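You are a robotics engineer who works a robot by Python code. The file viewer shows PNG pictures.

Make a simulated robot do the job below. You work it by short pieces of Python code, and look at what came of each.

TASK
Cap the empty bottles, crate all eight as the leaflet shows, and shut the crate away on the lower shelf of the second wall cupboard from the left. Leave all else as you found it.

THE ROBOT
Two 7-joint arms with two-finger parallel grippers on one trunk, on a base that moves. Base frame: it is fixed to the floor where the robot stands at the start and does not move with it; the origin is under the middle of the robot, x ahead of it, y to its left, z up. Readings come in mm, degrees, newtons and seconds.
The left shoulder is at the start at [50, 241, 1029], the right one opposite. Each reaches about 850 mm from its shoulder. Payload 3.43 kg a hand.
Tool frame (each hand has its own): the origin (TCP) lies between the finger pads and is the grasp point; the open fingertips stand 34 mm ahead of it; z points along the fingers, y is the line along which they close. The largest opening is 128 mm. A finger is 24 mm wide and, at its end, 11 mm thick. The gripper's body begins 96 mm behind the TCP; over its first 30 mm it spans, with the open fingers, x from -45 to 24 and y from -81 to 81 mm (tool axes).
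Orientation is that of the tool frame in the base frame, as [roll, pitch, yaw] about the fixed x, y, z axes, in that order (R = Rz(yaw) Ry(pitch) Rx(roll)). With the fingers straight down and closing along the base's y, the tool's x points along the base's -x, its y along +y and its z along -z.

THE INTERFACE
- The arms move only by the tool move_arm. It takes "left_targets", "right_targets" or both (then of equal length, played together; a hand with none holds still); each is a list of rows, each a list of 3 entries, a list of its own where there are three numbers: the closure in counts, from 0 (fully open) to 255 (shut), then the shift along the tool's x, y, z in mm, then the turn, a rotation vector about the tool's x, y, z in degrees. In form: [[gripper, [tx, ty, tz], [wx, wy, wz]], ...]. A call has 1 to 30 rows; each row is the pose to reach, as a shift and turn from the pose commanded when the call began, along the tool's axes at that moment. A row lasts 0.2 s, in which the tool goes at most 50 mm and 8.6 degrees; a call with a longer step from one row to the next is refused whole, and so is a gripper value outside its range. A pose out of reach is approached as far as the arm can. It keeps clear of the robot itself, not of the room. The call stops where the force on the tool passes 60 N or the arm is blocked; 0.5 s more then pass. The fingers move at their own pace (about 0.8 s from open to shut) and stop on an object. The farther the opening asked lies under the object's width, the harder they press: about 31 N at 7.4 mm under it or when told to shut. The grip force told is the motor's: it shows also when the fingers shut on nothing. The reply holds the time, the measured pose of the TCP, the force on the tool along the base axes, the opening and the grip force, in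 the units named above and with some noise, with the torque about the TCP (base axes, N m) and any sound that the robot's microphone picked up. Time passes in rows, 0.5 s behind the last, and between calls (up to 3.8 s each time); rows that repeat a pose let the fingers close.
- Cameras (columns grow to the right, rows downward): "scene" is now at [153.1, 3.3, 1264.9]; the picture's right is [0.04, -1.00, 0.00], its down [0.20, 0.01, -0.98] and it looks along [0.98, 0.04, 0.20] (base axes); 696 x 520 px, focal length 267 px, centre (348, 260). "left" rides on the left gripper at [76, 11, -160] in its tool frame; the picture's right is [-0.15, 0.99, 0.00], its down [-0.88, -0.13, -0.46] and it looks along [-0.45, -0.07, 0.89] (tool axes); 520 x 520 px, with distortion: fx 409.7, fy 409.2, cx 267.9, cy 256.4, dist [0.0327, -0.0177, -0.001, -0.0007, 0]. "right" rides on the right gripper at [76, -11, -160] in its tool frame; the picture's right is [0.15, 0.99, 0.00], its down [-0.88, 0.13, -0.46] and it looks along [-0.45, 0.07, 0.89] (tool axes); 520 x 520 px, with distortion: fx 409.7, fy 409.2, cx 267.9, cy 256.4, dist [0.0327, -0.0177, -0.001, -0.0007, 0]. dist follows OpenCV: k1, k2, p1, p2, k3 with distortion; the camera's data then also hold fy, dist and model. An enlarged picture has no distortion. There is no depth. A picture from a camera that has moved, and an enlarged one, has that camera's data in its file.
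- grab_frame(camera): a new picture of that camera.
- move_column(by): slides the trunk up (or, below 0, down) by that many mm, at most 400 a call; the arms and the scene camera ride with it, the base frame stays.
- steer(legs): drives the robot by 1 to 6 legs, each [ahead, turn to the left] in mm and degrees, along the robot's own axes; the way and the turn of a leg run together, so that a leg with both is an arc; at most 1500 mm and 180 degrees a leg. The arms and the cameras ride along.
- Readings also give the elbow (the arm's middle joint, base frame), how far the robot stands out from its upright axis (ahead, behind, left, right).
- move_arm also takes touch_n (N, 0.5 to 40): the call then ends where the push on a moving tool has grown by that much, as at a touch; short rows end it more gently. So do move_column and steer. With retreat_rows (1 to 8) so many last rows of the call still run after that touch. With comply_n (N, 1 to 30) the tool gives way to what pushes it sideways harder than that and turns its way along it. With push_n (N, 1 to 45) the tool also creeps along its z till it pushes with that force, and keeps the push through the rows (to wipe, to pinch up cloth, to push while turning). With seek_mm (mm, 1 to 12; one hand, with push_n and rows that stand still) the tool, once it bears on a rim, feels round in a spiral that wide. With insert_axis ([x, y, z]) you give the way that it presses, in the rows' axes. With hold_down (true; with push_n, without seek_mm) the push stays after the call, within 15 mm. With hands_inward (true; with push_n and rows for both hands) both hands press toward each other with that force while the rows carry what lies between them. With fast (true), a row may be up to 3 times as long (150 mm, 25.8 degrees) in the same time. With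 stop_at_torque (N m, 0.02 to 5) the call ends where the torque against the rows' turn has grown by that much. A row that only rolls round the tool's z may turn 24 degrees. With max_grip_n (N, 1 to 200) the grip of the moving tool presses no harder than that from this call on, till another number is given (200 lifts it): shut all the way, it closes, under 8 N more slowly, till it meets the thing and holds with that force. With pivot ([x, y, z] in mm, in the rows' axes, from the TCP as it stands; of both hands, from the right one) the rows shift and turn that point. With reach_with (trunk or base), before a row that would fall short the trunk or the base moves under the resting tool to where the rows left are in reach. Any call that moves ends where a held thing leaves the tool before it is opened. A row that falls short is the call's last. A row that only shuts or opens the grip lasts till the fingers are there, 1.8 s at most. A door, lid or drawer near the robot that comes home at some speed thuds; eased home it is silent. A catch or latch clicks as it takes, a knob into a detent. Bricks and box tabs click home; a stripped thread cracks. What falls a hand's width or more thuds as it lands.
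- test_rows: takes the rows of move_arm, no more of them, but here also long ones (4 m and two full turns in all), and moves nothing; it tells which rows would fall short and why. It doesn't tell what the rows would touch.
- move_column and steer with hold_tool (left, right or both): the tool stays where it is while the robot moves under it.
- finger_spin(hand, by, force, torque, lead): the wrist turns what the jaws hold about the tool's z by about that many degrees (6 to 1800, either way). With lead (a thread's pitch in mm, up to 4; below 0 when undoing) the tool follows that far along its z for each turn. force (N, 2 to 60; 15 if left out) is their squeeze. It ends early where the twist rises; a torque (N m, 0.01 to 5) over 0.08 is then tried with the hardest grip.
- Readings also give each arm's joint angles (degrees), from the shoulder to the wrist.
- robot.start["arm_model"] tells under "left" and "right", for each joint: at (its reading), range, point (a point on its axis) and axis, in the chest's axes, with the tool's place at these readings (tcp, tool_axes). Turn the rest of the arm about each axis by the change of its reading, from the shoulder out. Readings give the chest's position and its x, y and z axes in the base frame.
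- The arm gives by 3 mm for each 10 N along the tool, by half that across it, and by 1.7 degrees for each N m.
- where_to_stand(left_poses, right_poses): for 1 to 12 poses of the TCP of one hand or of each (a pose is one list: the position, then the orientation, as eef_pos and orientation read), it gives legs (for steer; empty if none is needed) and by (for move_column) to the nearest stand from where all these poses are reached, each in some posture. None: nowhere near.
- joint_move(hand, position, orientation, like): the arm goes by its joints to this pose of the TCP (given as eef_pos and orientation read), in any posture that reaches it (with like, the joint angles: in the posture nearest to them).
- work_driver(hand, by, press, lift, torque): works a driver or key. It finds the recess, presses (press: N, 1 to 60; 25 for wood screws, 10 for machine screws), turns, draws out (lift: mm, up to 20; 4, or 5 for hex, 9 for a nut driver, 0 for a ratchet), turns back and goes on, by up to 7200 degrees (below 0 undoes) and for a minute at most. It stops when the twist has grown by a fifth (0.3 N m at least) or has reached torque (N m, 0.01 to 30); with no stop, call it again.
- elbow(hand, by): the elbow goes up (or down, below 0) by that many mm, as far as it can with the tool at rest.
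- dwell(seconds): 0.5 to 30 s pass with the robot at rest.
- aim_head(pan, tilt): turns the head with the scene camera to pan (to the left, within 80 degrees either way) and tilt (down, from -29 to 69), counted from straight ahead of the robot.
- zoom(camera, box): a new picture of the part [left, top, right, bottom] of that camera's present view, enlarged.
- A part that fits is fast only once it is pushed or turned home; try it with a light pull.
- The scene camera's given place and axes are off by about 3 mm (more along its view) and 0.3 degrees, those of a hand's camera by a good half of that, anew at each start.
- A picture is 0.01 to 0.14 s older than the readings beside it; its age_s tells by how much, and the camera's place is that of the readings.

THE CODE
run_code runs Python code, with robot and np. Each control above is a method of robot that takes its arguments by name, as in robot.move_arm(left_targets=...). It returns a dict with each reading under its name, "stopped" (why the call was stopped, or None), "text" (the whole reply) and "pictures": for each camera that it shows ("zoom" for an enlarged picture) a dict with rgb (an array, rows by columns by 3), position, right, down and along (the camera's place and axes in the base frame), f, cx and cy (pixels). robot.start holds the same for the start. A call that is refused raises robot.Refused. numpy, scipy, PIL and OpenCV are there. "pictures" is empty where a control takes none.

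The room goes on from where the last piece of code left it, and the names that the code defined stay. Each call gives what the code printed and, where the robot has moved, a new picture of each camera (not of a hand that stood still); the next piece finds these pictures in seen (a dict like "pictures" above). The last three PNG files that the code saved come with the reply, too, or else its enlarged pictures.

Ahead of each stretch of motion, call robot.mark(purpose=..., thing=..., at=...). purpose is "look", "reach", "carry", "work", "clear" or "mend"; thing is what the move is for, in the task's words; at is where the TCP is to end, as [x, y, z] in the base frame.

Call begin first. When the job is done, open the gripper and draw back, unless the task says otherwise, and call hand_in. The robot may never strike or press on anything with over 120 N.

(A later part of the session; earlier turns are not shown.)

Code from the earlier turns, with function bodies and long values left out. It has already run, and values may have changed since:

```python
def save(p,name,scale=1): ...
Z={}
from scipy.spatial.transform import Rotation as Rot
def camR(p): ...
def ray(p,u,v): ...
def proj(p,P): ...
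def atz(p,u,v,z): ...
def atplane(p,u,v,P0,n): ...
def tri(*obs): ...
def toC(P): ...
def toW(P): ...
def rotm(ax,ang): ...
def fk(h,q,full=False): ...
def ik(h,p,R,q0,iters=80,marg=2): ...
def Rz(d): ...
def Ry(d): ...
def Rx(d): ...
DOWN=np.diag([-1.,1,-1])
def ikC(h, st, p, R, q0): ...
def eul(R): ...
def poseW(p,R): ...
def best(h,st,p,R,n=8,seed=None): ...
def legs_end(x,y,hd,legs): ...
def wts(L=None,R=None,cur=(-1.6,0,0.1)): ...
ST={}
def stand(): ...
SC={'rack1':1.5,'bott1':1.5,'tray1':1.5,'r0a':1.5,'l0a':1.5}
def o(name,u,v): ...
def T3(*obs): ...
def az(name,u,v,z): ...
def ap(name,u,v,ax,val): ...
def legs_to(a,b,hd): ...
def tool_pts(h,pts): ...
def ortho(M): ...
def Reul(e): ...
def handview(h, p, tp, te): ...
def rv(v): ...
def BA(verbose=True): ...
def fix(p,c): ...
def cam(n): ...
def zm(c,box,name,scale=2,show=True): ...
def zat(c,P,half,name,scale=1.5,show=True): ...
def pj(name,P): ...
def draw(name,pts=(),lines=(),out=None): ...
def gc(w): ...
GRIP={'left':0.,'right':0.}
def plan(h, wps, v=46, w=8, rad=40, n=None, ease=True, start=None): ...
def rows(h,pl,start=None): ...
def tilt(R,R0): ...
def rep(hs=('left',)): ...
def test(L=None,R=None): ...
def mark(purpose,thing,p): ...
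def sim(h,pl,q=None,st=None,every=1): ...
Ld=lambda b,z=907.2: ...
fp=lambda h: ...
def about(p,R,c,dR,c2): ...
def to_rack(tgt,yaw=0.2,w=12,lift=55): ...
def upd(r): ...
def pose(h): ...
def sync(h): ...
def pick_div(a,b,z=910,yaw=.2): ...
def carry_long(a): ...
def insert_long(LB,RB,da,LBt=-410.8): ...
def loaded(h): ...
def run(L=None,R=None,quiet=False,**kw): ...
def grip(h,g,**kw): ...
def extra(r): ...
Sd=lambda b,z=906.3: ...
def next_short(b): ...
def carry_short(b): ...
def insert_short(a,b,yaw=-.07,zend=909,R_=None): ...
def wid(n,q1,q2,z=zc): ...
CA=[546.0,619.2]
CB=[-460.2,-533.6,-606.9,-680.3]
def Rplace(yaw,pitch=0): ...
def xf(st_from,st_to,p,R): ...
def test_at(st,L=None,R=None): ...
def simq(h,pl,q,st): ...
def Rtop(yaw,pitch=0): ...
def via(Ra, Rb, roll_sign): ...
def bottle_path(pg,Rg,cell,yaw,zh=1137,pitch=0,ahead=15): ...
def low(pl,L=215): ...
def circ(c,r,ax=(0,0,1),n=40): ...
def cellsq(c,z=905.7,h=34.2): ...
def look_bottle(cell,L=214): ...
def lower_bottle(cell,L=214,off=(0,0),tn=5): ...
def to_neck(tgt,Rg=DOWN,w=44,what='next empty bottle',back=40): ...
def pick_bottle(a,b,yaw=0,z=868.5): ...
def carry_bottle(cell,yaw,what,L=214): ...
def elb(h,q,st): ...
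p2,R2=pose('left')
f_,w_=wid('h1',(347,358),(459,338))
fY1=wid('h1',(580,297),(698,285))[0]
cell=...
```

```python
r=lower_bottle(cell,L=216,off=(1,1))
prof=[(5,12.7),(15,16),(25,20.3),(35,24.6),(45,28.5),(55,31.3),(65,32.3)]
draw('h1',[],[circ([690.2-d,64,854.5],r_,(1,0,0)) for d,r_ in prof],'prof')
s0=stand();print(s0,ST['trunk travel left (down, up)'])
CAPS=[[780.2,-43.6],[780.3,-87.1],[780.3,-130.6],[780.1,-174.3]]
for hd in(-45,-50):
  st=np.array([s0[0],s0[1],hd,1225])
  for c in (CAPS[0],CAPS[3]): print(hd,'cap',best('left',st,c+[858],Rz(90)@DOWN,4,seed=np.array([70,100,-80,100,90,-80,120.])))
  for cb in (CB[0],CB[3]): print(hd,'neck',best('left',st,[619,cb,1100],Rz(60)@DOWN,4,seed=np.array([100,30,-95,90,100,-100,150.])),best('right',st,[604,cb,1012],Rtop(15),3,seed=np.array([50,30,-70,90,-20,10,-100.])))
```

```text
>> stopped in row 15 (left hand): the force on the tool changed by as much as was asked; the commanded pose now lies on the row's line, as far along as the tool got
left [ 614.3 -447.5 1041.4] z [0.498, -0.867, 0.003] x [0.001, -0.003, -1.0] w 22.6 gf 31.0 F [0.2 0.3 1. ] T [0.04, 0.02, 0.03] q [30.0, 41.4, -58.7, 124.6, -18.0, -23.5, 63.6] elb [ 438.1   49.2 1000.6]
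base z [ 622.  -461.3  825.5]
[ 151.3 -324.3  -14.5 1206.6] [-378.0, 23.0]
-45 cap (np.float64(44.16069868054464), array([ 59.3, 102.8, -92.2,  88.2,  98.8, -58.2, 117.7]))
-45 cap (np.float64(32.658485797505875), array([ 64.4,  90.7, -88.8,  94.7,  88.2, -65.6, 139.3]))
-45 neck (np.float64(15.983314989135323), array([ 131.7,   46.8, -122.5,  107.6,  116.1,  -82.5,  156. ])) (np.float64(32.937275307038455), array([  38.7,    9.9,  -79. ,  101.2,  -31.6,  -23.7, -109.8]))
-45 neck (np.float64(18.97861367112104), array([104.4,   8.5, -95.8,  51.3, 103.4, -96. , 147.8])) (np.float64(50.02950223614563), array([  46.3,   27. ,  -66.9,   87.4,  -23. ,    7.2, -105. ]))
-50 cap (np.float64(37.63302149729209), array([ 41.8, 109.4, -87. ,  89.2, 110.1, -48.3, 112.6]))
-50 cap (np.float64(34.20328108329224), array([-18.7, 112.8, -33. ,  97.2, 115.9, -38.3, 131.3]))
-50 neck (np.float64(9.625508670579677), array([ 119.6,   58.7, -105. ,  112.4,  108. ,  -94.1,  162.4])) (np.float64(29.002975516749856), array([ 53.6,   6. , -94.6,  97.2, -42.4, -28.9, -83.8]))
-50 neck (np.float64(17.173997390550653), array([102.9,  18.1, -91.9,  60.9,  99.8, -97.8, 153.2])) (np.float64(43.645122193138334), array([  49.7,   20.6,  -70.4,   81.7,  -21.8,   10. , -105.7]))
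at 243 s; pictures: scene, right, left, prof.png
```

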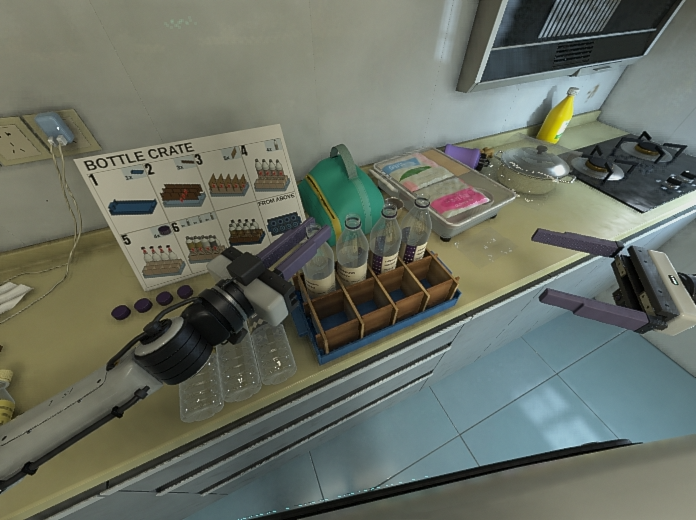

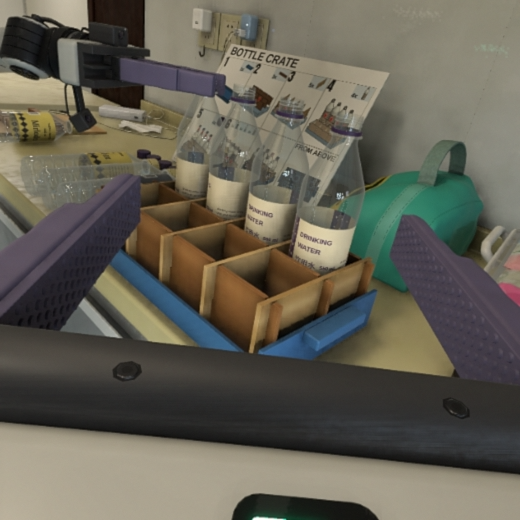

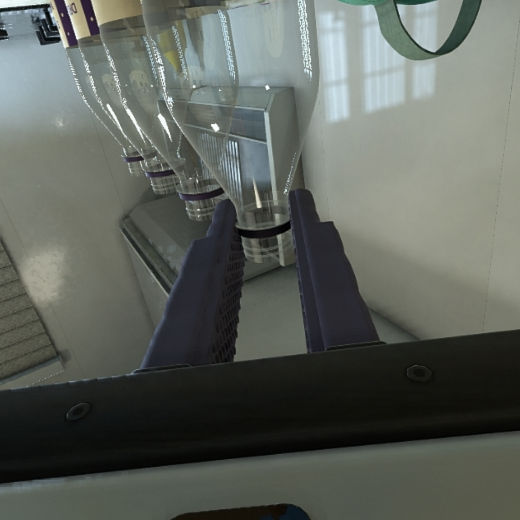

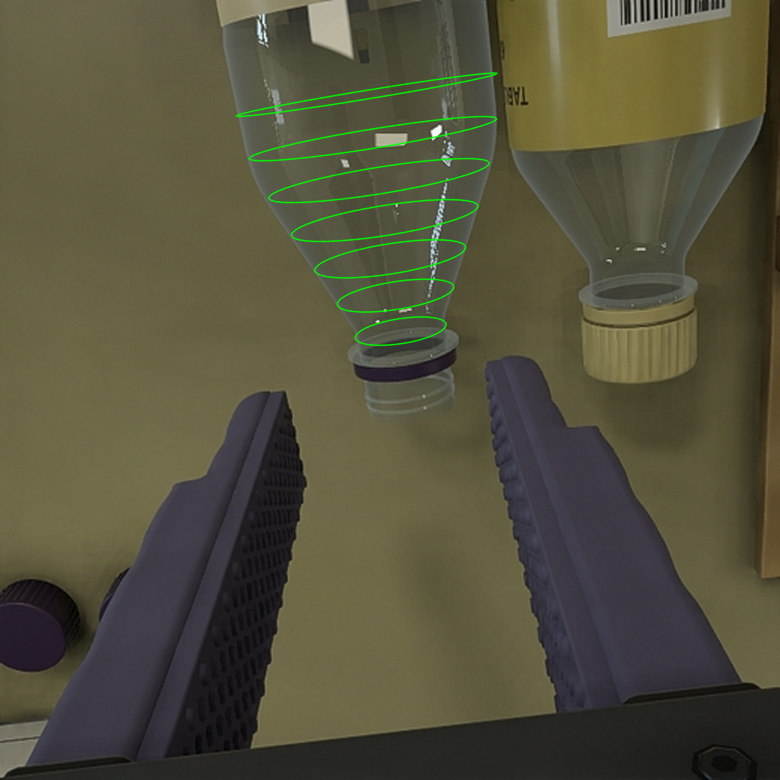

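```python
RC=Rz(90)@DOWN
p,R=pose('left');tgt=np.array(CAPS[3]+[935.])
f,ro=via(R,RC,0);print(ro)
q=p+[0,0,35]-40*R[:,2]
pl=[(p,R,gc(44))]*3+plan('left',[(q,R,gc(44)),([680,-260,1050],f(.45)),(tgt+[-10,0,25],f(.9)),(tgt,RC)],rad=[20,80,20])
pl=[(x,y,gc(44)) for x,y,c in pl];t=robot.test_rows(left_targets=rows('left',pl[:30]))['text'];print(len(pl),t)
Q,E=simq('left',pl,ST['left_joint angles'],s0);print(round(E),Q.min(0),Q.max(0),Q[-1])
print([round(float((x+R_@[76,0,-160])[2])) for x,R_,g in pl])
```

```text
-150.04950078862873
27 every row is in reach
0 [ 30.2  38.4 -66.6  68.8 -18.  -96.9  63.6] [ 73.2  69.9 -55.2 138.2  79.  -23.1 131.2] [ 73.2  38.4 -66.6  68.8  73.1 -96.9 131.2]
[965, 965, 965, 980, 1001, 1012, 1023, 1035, 1049, 1064, 1079, 1093, 1106, 1118, 1127, 1133, 1138, 1142, 1144, 1144, 1142, 1139, 1135, 1128, 1117, 1103, 1095]
at 243 s; pictures: scene
```

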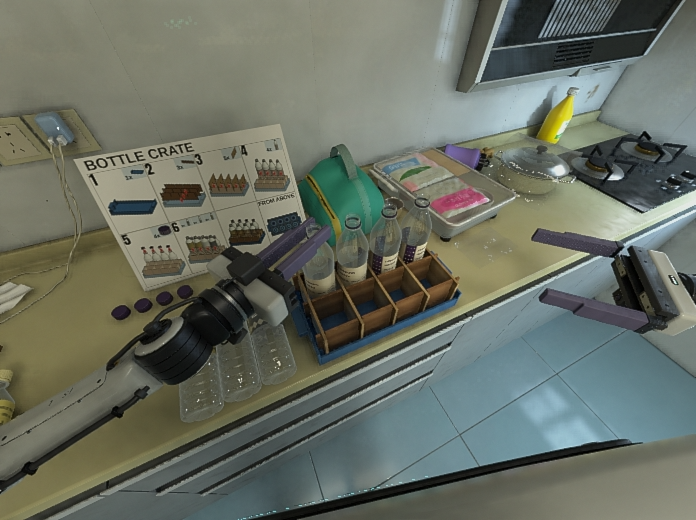

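```python
mark('reach','first cap',CAPS[3]+[858]);run(pl)
r=upd(robot.steer(legs=[[0,-30.5]],hold_tool='left'));extra(r);print(stand());rep(('left','right'))
upd(robot.aim_head(pan=20,tilt=38))
print(sync('left')[0]);zm('left',[150,80,390,320],'h1',1.5);draw('h1',[CAPS[3]+[835]],[circ(CAPS[3]+[835],15)])
```

```text
left [ 780.  -175.   936.3] z [-0.003, 0.009, -1.0] x [-0.003, -1.0, -0.009] w 43.9 gf 0.1 F [ 0.3 -0.4  0.4] T [0.01, -0.0, -0.02] q [72.6, 38.3, -64.9, 69.2, 71.9, -98.3, 131.1] elb [ 547.3    4.1 1135.3]
[ 152.6 -323.7  -45.1 1205.2]
left [ 780.7 -173.3  935.2] z [0.003, 0.007, -1.0] x [0.003, -1.0, -0.007] w 43.9 gf 0.0 F [ 0.3  0.2 -0.5] T [0.01, -0.01, -0.01] q [51.7, 96.9, -61.6, 100.0, 92.2, -79.9, 139.3] elb [ 569.    38.4 1225.1]
right [ 126.6 -862.5 1021.1] z [0.968, 0.252, -0.002] x [0.001, 0.005, 1.0] w 127.6 gf 0.0 F [-0.3 -0.3 -0.8] T [-0.0, -0.01, 0.05] q [65.6, 99.5, -105.9, 93.2, 17.2, 73.1, -132.4] elb [-223.6 -724.3 1213.9]
[ 780.4 -173.6  935.2]
at 256 s; pictures: scene, right, left, h1.png
```

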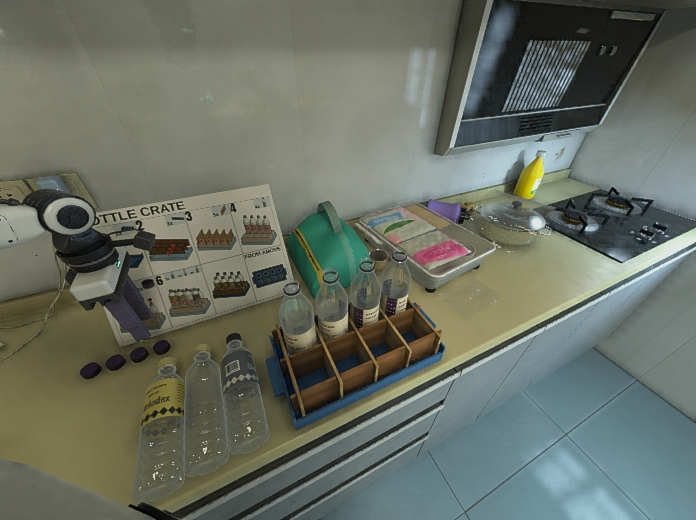

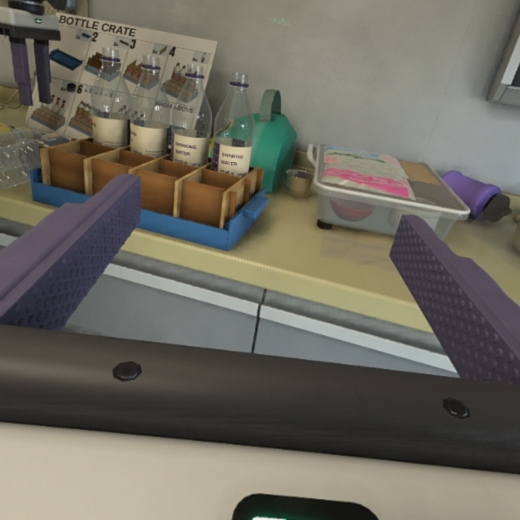

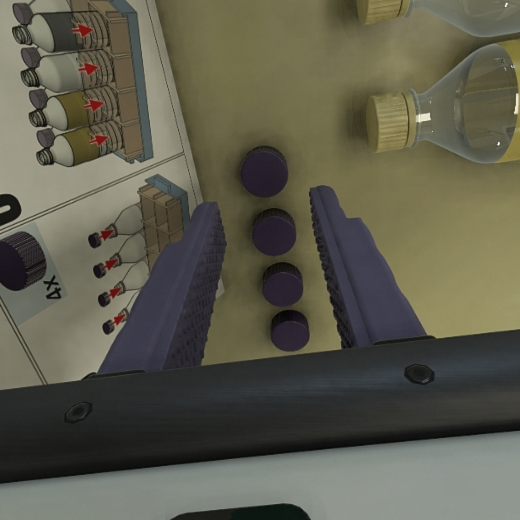

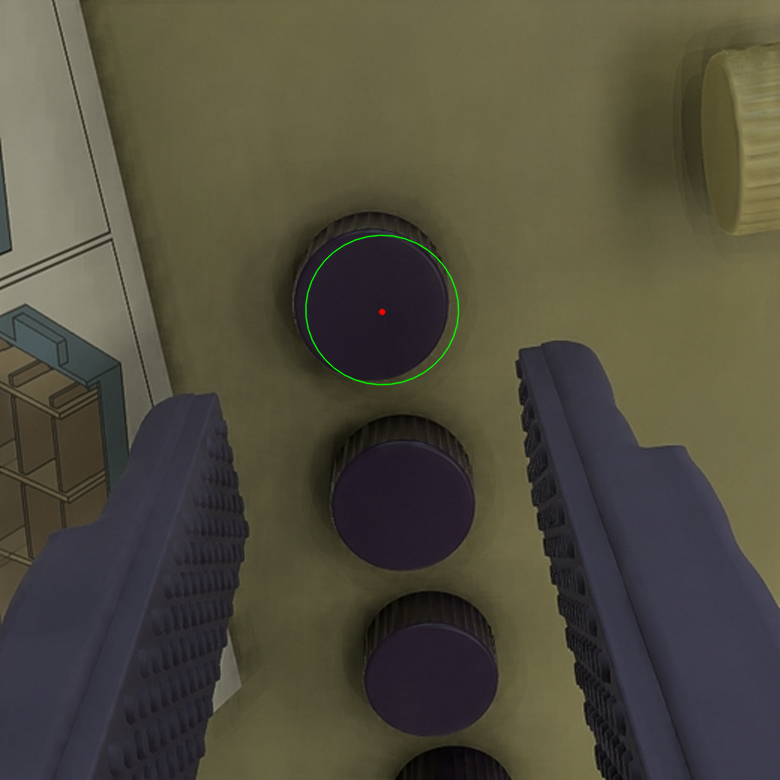

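```python
for z in(831,833,835): print(z,[az('h1',*q,z) for q in[(372,304),(403,505),(431,679)]],wid('h1',(295,306),(449,302),z)[1],az('h1',398,440,z))
for z in(818,820,822): print('bottom edge',z,az('h1',396,415,z))
print(T3(('h1',372,304),('nb2',636,293)),T3(('h1',403,505),('nb2',480,339)))
zm('scene',[270,235,425,320],'nS',2);zm('right',[85,30,275,150],'nR',2)
```

```text
831 [array([ 782.1, -175. ,  831. ]), array([ 782.1, -130.7,  831. ]), array([781.9, -86.5, 831. ])] 30.6 [ 781.  -145.6  831. ]
833 [array([ 781.9, -175.6,  833. ]), array([ 782. , -131.6,  833. ]), array([781.8, -87.7, 833. ])] 30.4 [ 780.9 -146.4  833. ]
835 [array([ 781.8, -176.2,  835. ]), array([ 781.9, -132.5,  835. ]), array([781.7, -89. , 835. ])] 30.2 [ 780.9 -147.2  835. ]
bottom edge 818 [ 781.3 -146.3  818. ]
bottom edge 820 [ 781.2 -147.   820. ]
bottom edge 822 [ 781.1 -147.8  822. ]
(array([ 781.8, -176.6,  836. ]), [0.1, 0.1]) (array([ 781.9, -132.9,  835.6]), [0.1, 0.1])
at 256 s; pictures: nS.png, nR.png
```

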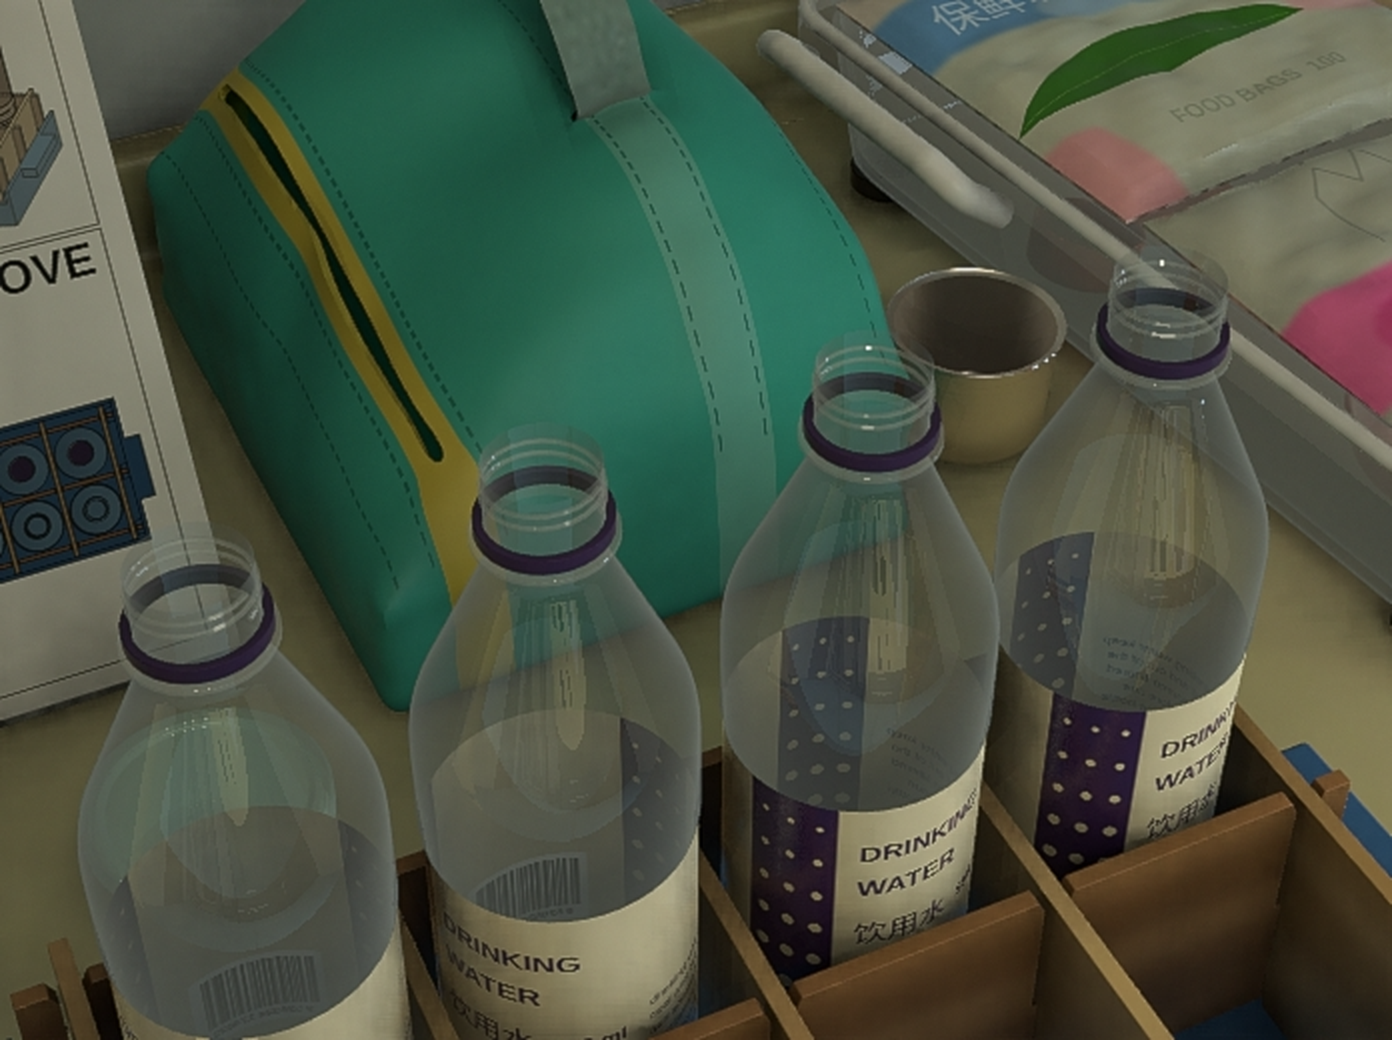

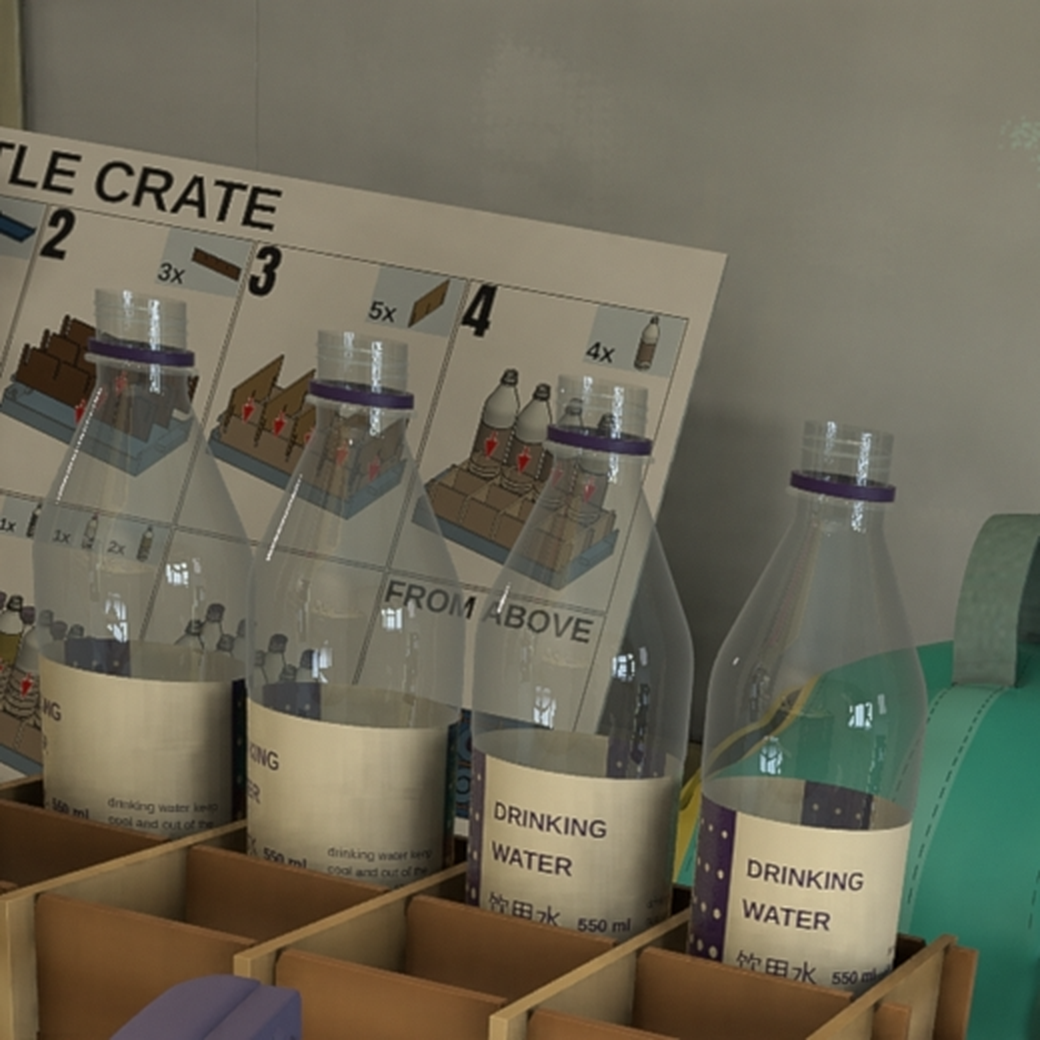

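```python
NK=[]
for s_,r_ in zip([(197,622),(544,519),(872,422),(1164,332)],[(141,352),(361,393),(599,439),(842,485)]):
    X,e=T3(('nS',*s_),('nR',*r_));NK.append(X);print(X,e)
print('mouth',ap('nR',848,426,0,NK[3][0]),ap('nR',141,294,0,NK[0][0]))
def pick_cap(a,b,z=857.8):
    p,R=pose('left')
    r=run(plan('left',[([a,b,p[2]-20],RC),([a,b,z],RC)],v=25,rad=5,ease=False),touch_n=4,quiet=True)
    if r['stopped']: p,R=pose('left');run([(p+[0,0,1.5],R,GRIP['left'])])
    grip('left',255);sync('left');zm('left',[190,150,340,300],'hc',1.5)
    p,R=pose('left');draw('hc',[],[circ([p[0],p[1],835.8],15)]);return 26<ST['left_width']<32
print(pick_cap(781.8,-176.4))
```

```text
[ 621.4 -462.2 1037.9] [0.7, 0.7]
[ 620.7 -533.8 1037.9] [0.8, 0.8]
[ 620.  -608.5 1037.6] [0.8, 0.8]
[ 619.7 -681.9 1037.7] [0.6, 0.6]
mouth [ 619.7 -682.1 1053.4] [ 621.4 -463.2 1053.8]
left [ 782.  -173.7  858.1] z [-0.0, -0.0, -1.0] x [0.002, -1.0, 0.0] w 29.3 gf 31.2 F [-0.4  0.3 -0.2] T [0.03, 0.01, -0.01] q [45.5, 92.4, -67.5, 95.9, 89.6, -68.0, 139.1] elb [ 584.7   25.  1206.2]
True
at 261 s; pictures: scene, left, hc.png
```

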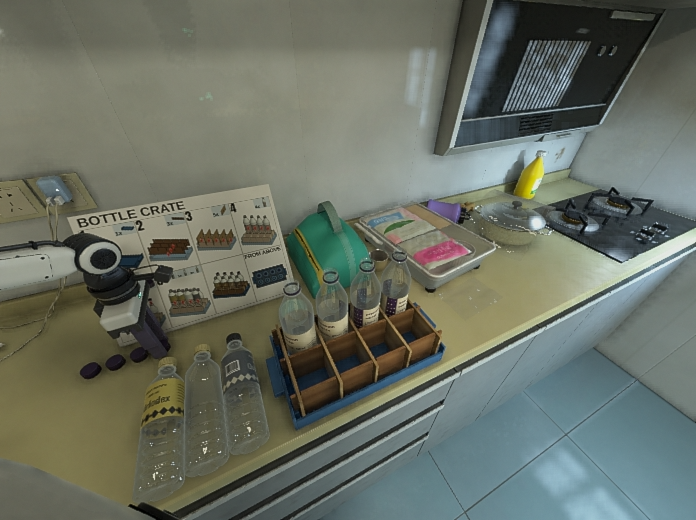

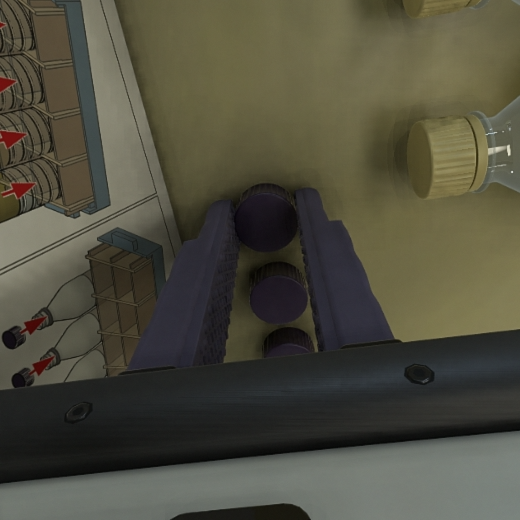

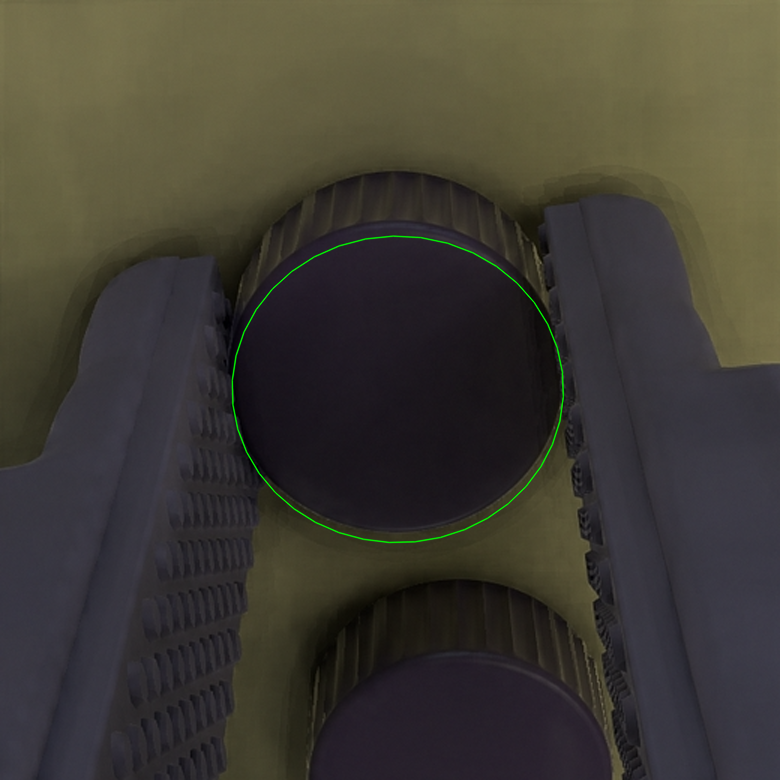

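```python
CO=np.array([1.25,0,36.1]);RH=Rtop(12)
def cap_path(nk,yaw,zh=1102):
    p,R=pose('left');Rn=Rz(yaw)@DOWN;e=np.array([nk[0],nk[1],zh])-Rn@[CO[0],CO[1],0]
    w=[(p+[0,0,70],R),([740,max(p[1]-110,-290),1090],Rz((90+yaw)/2)@DOWN)]
    if nk[1]<-500: w+=[([660,nk[1]+70,zh+22],Rn),(e,Rn)];rad=[30,90,40]
    else: w+=[(e+[25,35,22],Rn),(e,Rn)];rad=[30,90,20]
    return plan('left',w,rad=rad),e,Rn
def hold_pose(nk,back=0): return np.array([nk[0],nk[1],1012.])-(18+back)*RH[:,2]
plL,e,Rn=cap_path(NK[0],60)
plR=plan('right',[([400,-640,1012],RH,gc(58)),(hold_pose(NK[0],42),RH)],rad=100)
print(len(plL),len(plR));test(plL,plR)
spin=[(e-[0,0,20],Rn@Rz(a),255) for a in np.linspace(0,315,15)]
test(plL+spin[:1]);test(plL[::2]+spin)
Q,E=simq('left',plL+spin,ST['left_joint angles'],stand());print(E,Q[len(plL)-1],Q[-1])
```

```text
12 14
Traceback (most recent call last):
  File "code81", line 12, in <module>
    print(len(plL),len(plR));test(plL,plR)
                             ~~~~^^^^^^^^^
  File "code22", line 81, in test
    print(robot.test_rows(**kw)['text'])
          ~~~~~~~~~~~~~~~^^^^^^
Refused: give rows for one hand, or as many for the one as for the other
at 261 s; pictures: none, as the robot has not moved
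```

```python
def test(L=None,R=None,show=True):
    kw={};n=max(len(x) for x in(L,R) if x)
    for h,x in(('left',L),('right',R)):
        if x:
            x=list(x)+[x[-1]]*(n-len(x))
            if len(x)>30: x=[x[int(i)] for i in np.round(np.linspace(0,len(x)-1,30))]
            kw[h+'_targets']=rows(h,x)
    t=robot.test_rows(**kw)['text']
    if show: print(t)
    return 'every row' in t
test(plL,plR)
spin=[(e-[0,0,20],Rn@Rz(a),255) for a in np.linspace(0,315,15)]
test(plL+spin)
Q,E=simq('left',plL+spin,ST['left_joint angles'],stand());print(E,Q[len(plL)-1],Q[-1])
Q,E=simq('right',plR,ST['right_joint angles'],stand());print(E,Q[-1],elb('right',Q[-1],stand()))
```

```text
every row is in reach
left hand would fall short: row 20, 21, 22, 23, 24, 25, 26, 27 (row 20: joint 3, 7 at its end (1 is at the shoulder); short by 1.0 mm and 175.0 degrees; another posture of the arm reaches the last pose; with reach_with the robot looks for a place from which the rows are in reach)
0.08697369396134103 [  96.4   49.6  -73.4  105.4  100.2 -109.4  163.3] [  86.5   48.5  -64.3  107.    94.7 -112.8 -151. ]
0.19732810378607127 [  12.9    6.4  -56.1  113.2    4.7  -24.8 -170. ] [  60.9 -598.9  905.7]
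at 261 s; pictures: scene
```

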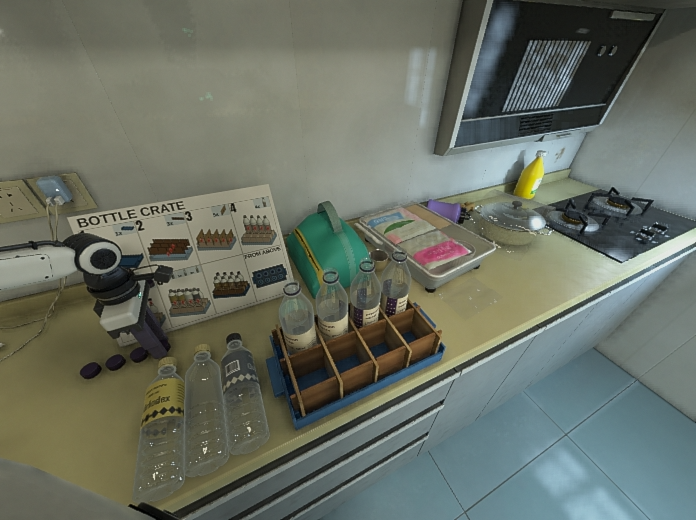

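```python
def rows(h,pl,start=None):
    p0,R0=start or pose(h);out=[];prev=np.zeros(3)
    for p,R,g in pl:
        w=np.degrees(Rot.from_matrix(R0.T@R).as_rotvec());n=np.linalg.norm(w)
        if n>1e-6:
            c=[w*(1+k*360/n) for k in(-1,0,1)];w=min(c,key=lambda x:np.linalg.norm(x-prev))
        prev=w;out.append([int(round(g)),[float(x) for x in R0.T@(p-p0)],[float(x) for x in w]])
    return out
test(plL+spin)
mark('carry','first cap',e-[0,0,15])
plL2=plan('left',[(x,y) for x,y,g in plL],rad=20,n=len(plR)) if False else plL
run(plL,plR)
sync('left');sync('right')
zm('right',[130,0,400,300],'hR',1.5);zm('left',[170,110,360,300],'hc',1.5)
draw('hR',[],[circ(NK[0],14.4),circ(NK[0]+[0,0,15],12.7)])
```

```text
every row is in reach
left [ 621.4 -464.7 1103.1] z [0.001, -0.002, -1.0] x [-0.5, -0.866, 0.002] w 29.3 gf 31.3 F [-0.2 -0.3  0.1] T [0.05, -0.05, 0.0] q [109.6, 50.3, -90.3, 104.9, 106.1, -100.8, 161.2] elb [ 659.5 -171.2 1276.4]
right [ 565.7 -473.2 1012.1] z [0.979, 0.206, 0.001] x [-0.0, -0.002, 1.0] w 58.5 gf 0.2 F [-0.9  0.6 -0.2] T [0.01, -0.04, 0.01] q [20.3, 10.1, -63.1, 112.6, -9.0, -25.0, -149.2] elb [  71.7 -638.1  920.7]
at 265 s; pictures: scene, right, left, hc.png, hR.png
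```

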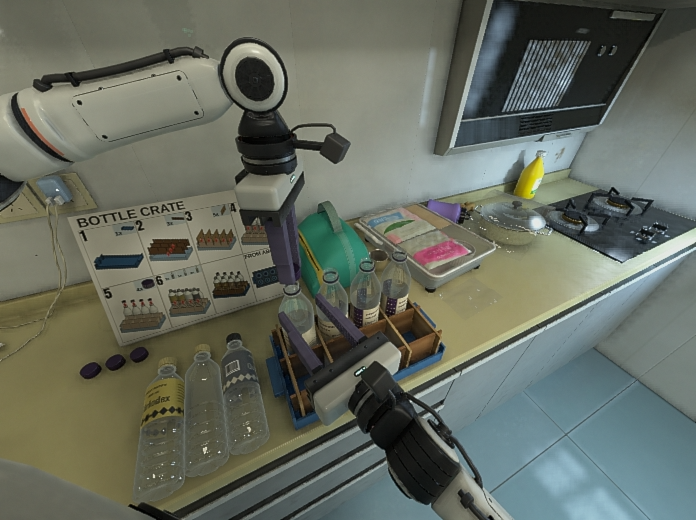

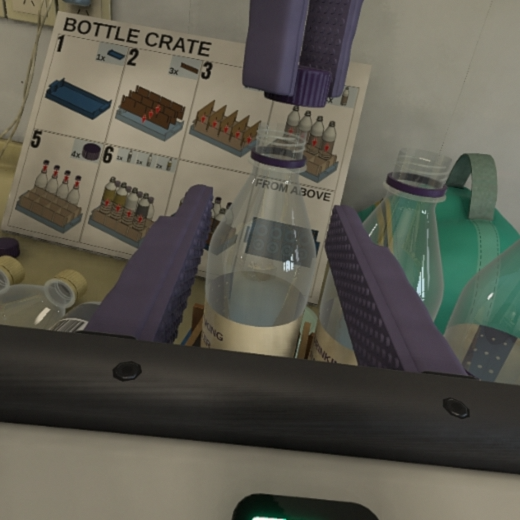

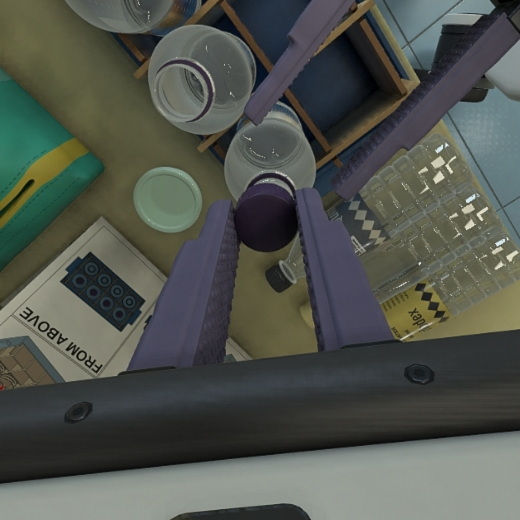

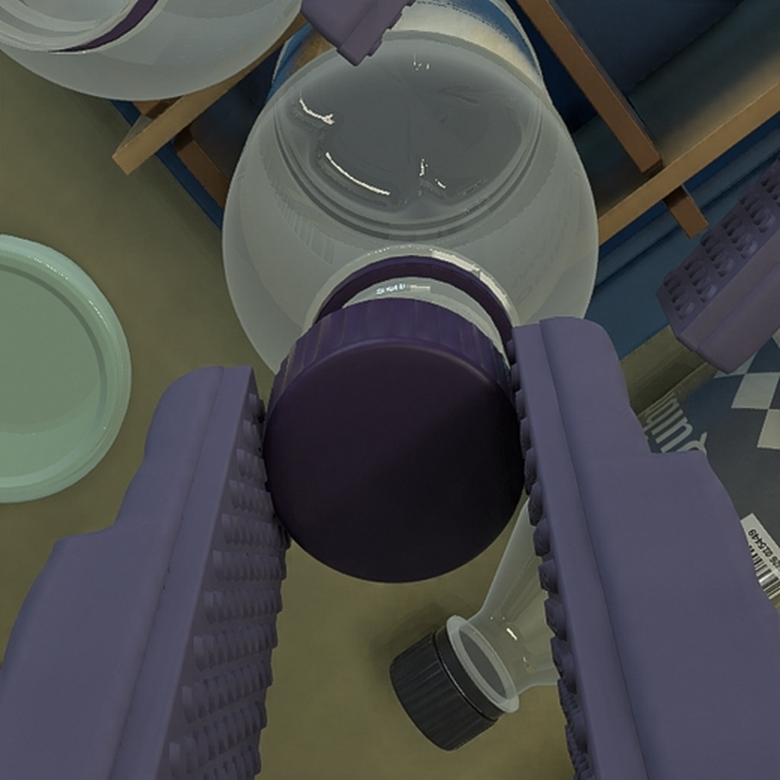

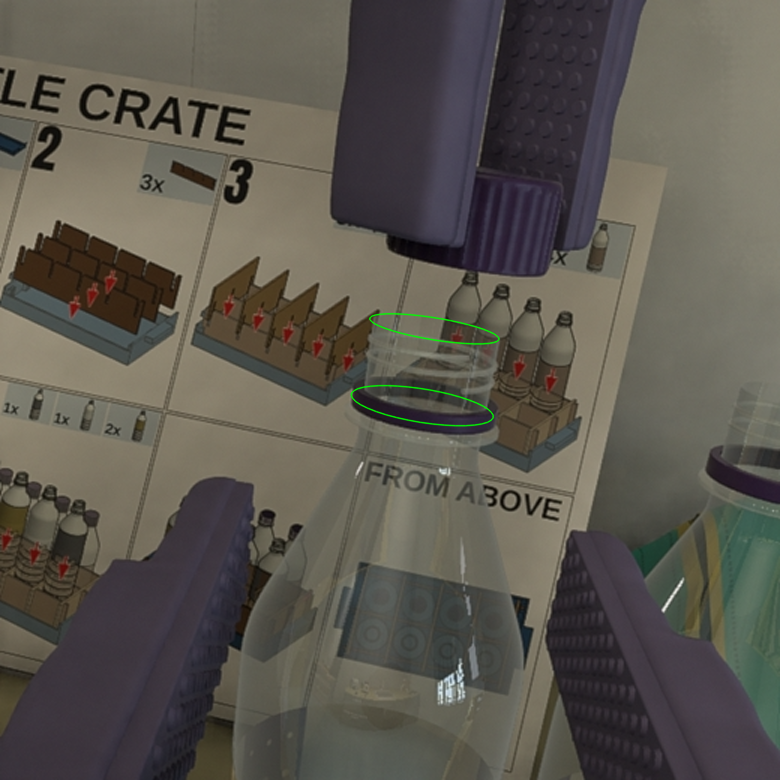

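```python
pr,Rr=pose('right');w=ST['right_width']/2+.9
print(pj('hR',[pr+Rr@[11.7,s*w,33.7] for s in(-1,1)]))
print('neck in tool',Rr.T@(NK[0]-pr))
mark('reach','left rear bottle, to steady it',hold_pose(NK[0]))
r=run(R=plan('right',[(hold_pose(NK[0]),RH)],v=20,ease=False),touch_n=4,quiet=True)
if not r['stopped']: grip('right',255,max_grip_n=25)
def look_cap():
    pl_,Rl=sync('left');sync('right');c=pl_+Rl@CO;print('cap bottom centre',c)
    zm('right',[190,20,370,200],'hR',2,show=False);zm('left',[200,140,340,280],'hc',2,show=False)
    draw('hR',[],[circ(c,15)]);draw('hc',[],[circ(c,15),circ([c[0],c[1],1039.3],14.4)])
look_cap()
```

```text
[[247.8 485.8]
 [566.4 531.1]]
neck in tool [25.8  0.9 57.2]
right [ 602.5 -465.  1013.9] z [0.977, 0.211, 0.002] x [-0.002, -0.001, 1.0] w 42.1 gf 22.5 F [ 0.6 -0.2  1.9] T [0.01, -0.03, 0.0] q [24.4, 4.4, -63.6, 104.6, -8.8, -23.9, -148.3] elb [ 110.2 -631.7  927.1]
cap bottom centre [ 621.1 -465.9 1066.2]
at 268 s; pictures: scene, right, hR.png, hc.png
```

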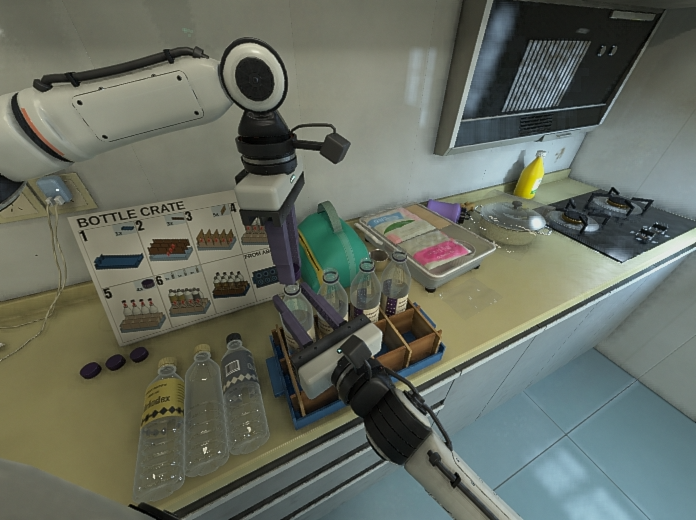

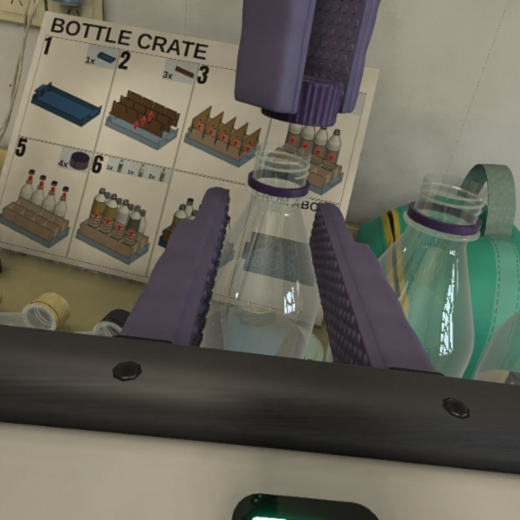

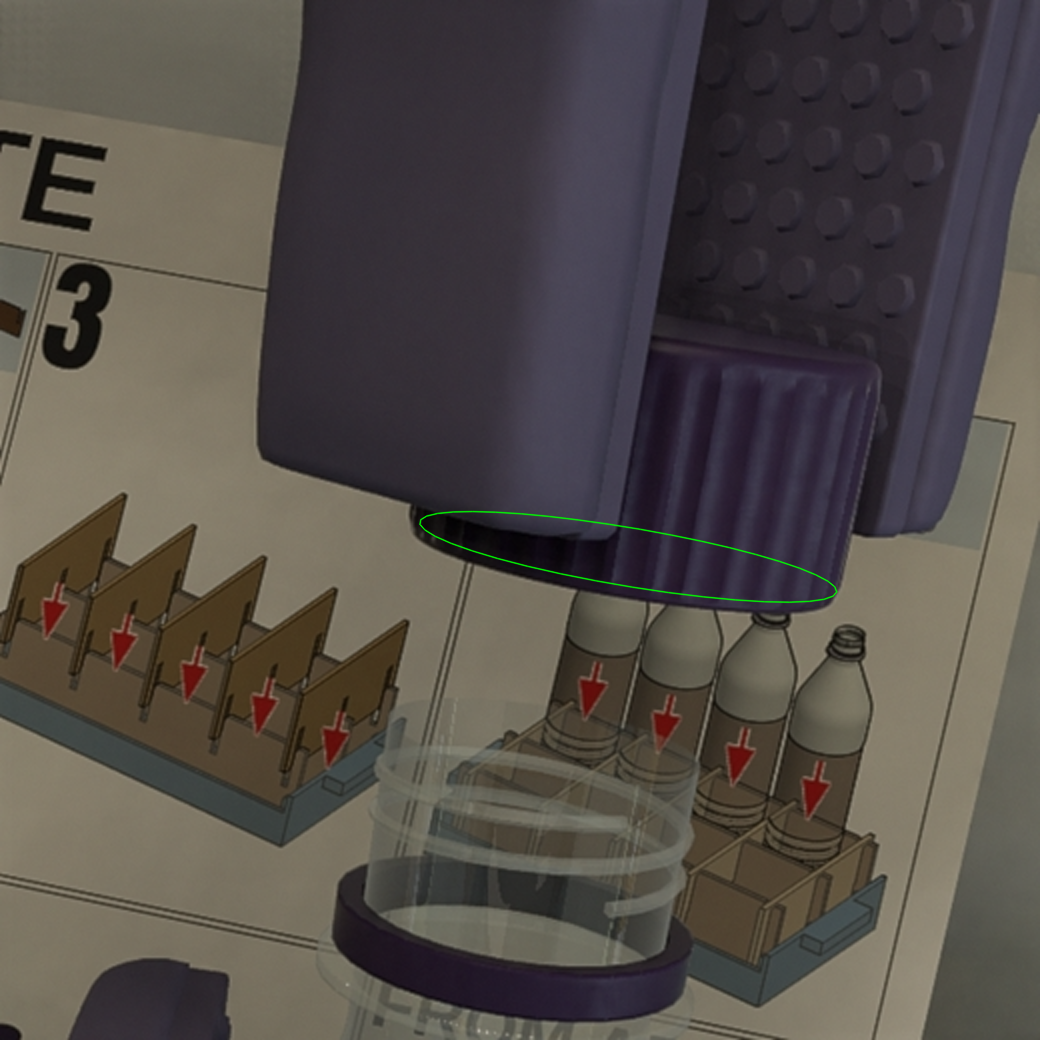

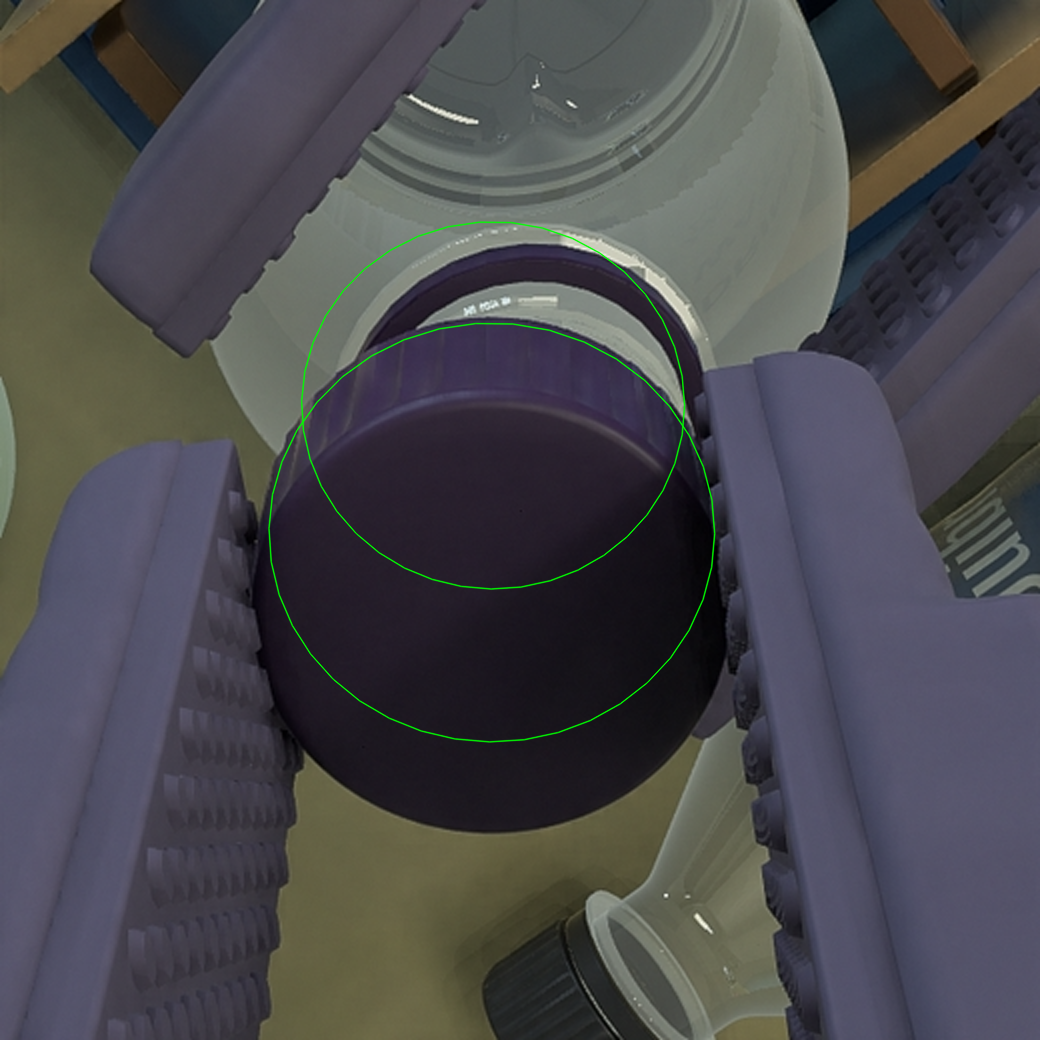

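```python
def fitcirc(obs,x0,r=14.4):
    # obs: (name, z, points)
    def res(x):
        out=[]
        for n,dz,pts in obs:
            c=pj(n,circ([x[0],x[1],x[2]+dz],r,n=720));s=np.linalg.norm(toW(x)-Z[n]['position'])/Z[n]['f']/SC[n]
            out+=[np.min(np.linalg.norm(c-np.array(q),axis=1))*s for q in pts]
        return np.array(out)
    from scipy.optimize import minimize
    s=minimize(lambda x:(res(x)**2).sum(),x0,method='Nelder-Mead',options=dict(initial_simplex=np.array(x0)+np.r_[np.zeros((1,3)),np.eye(3)],xatol=.02,fatol=1e-4));return s.x,np.round(res(s.x),1)
X,e_=fitcirc([('hc',0,[(368,342),(440,272),(530,244),(620,266),(680,325),(702,375)]),('hR',0,[(332,930),(400,985),(500,1010),(600,1020),(686,993)])],[621,-462,1035.5]);print(X,e_)
pl_,Rl=pose('left');c=pl_+Rl@CO;print(c,X-c)
print('mouth',ap('hR',545,725,0,X[0]))
```

```text
[ 620.8 -462.1 1036.1] [0.5 0.3 0.2 0.3 0.1 0.3 0.6 0.1 0.1 0.2 0.3]
[ 621.1 -465.9 1066.2] [ -0.2   3.7 -30.2]
mouth [ 620.8 -462.  1053.4]
at 268 s; pictures: none, as the robot has not moved
```

```python
Rn=Rz(60)@DOWN
def cap_to(c,Rn): return np.array(c,float)-Rn@CO
run([(cap_to([X[0],X[1],1062],Rn),Rn,255),(cap_to([X[0],X[1],1058],Rn),Rn,255),(cap_to([X[0],X[1],1055.5],Rn),Rn,255)],max_grip_n=200)
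look_cap()
```

```text
left [ 621.  -460.8 1091.5] z [0.001, -0.002, -1.0] x [-0.5, -0.866, 0.002] w 29.3 gf 31.0 F [-0.3  1.   0. ] T [-0.01, 0.04, -0.01] q [108.6, 51.6, -90.6, 106.7, 105.2, -99.8, 161.4] elb [ 661.6 -167.3 1269.2]
cap bottom centre [ 620.7 -461.4 1055.2]
at 269 s; pictures: scene, left, hR.png, hc.png
```

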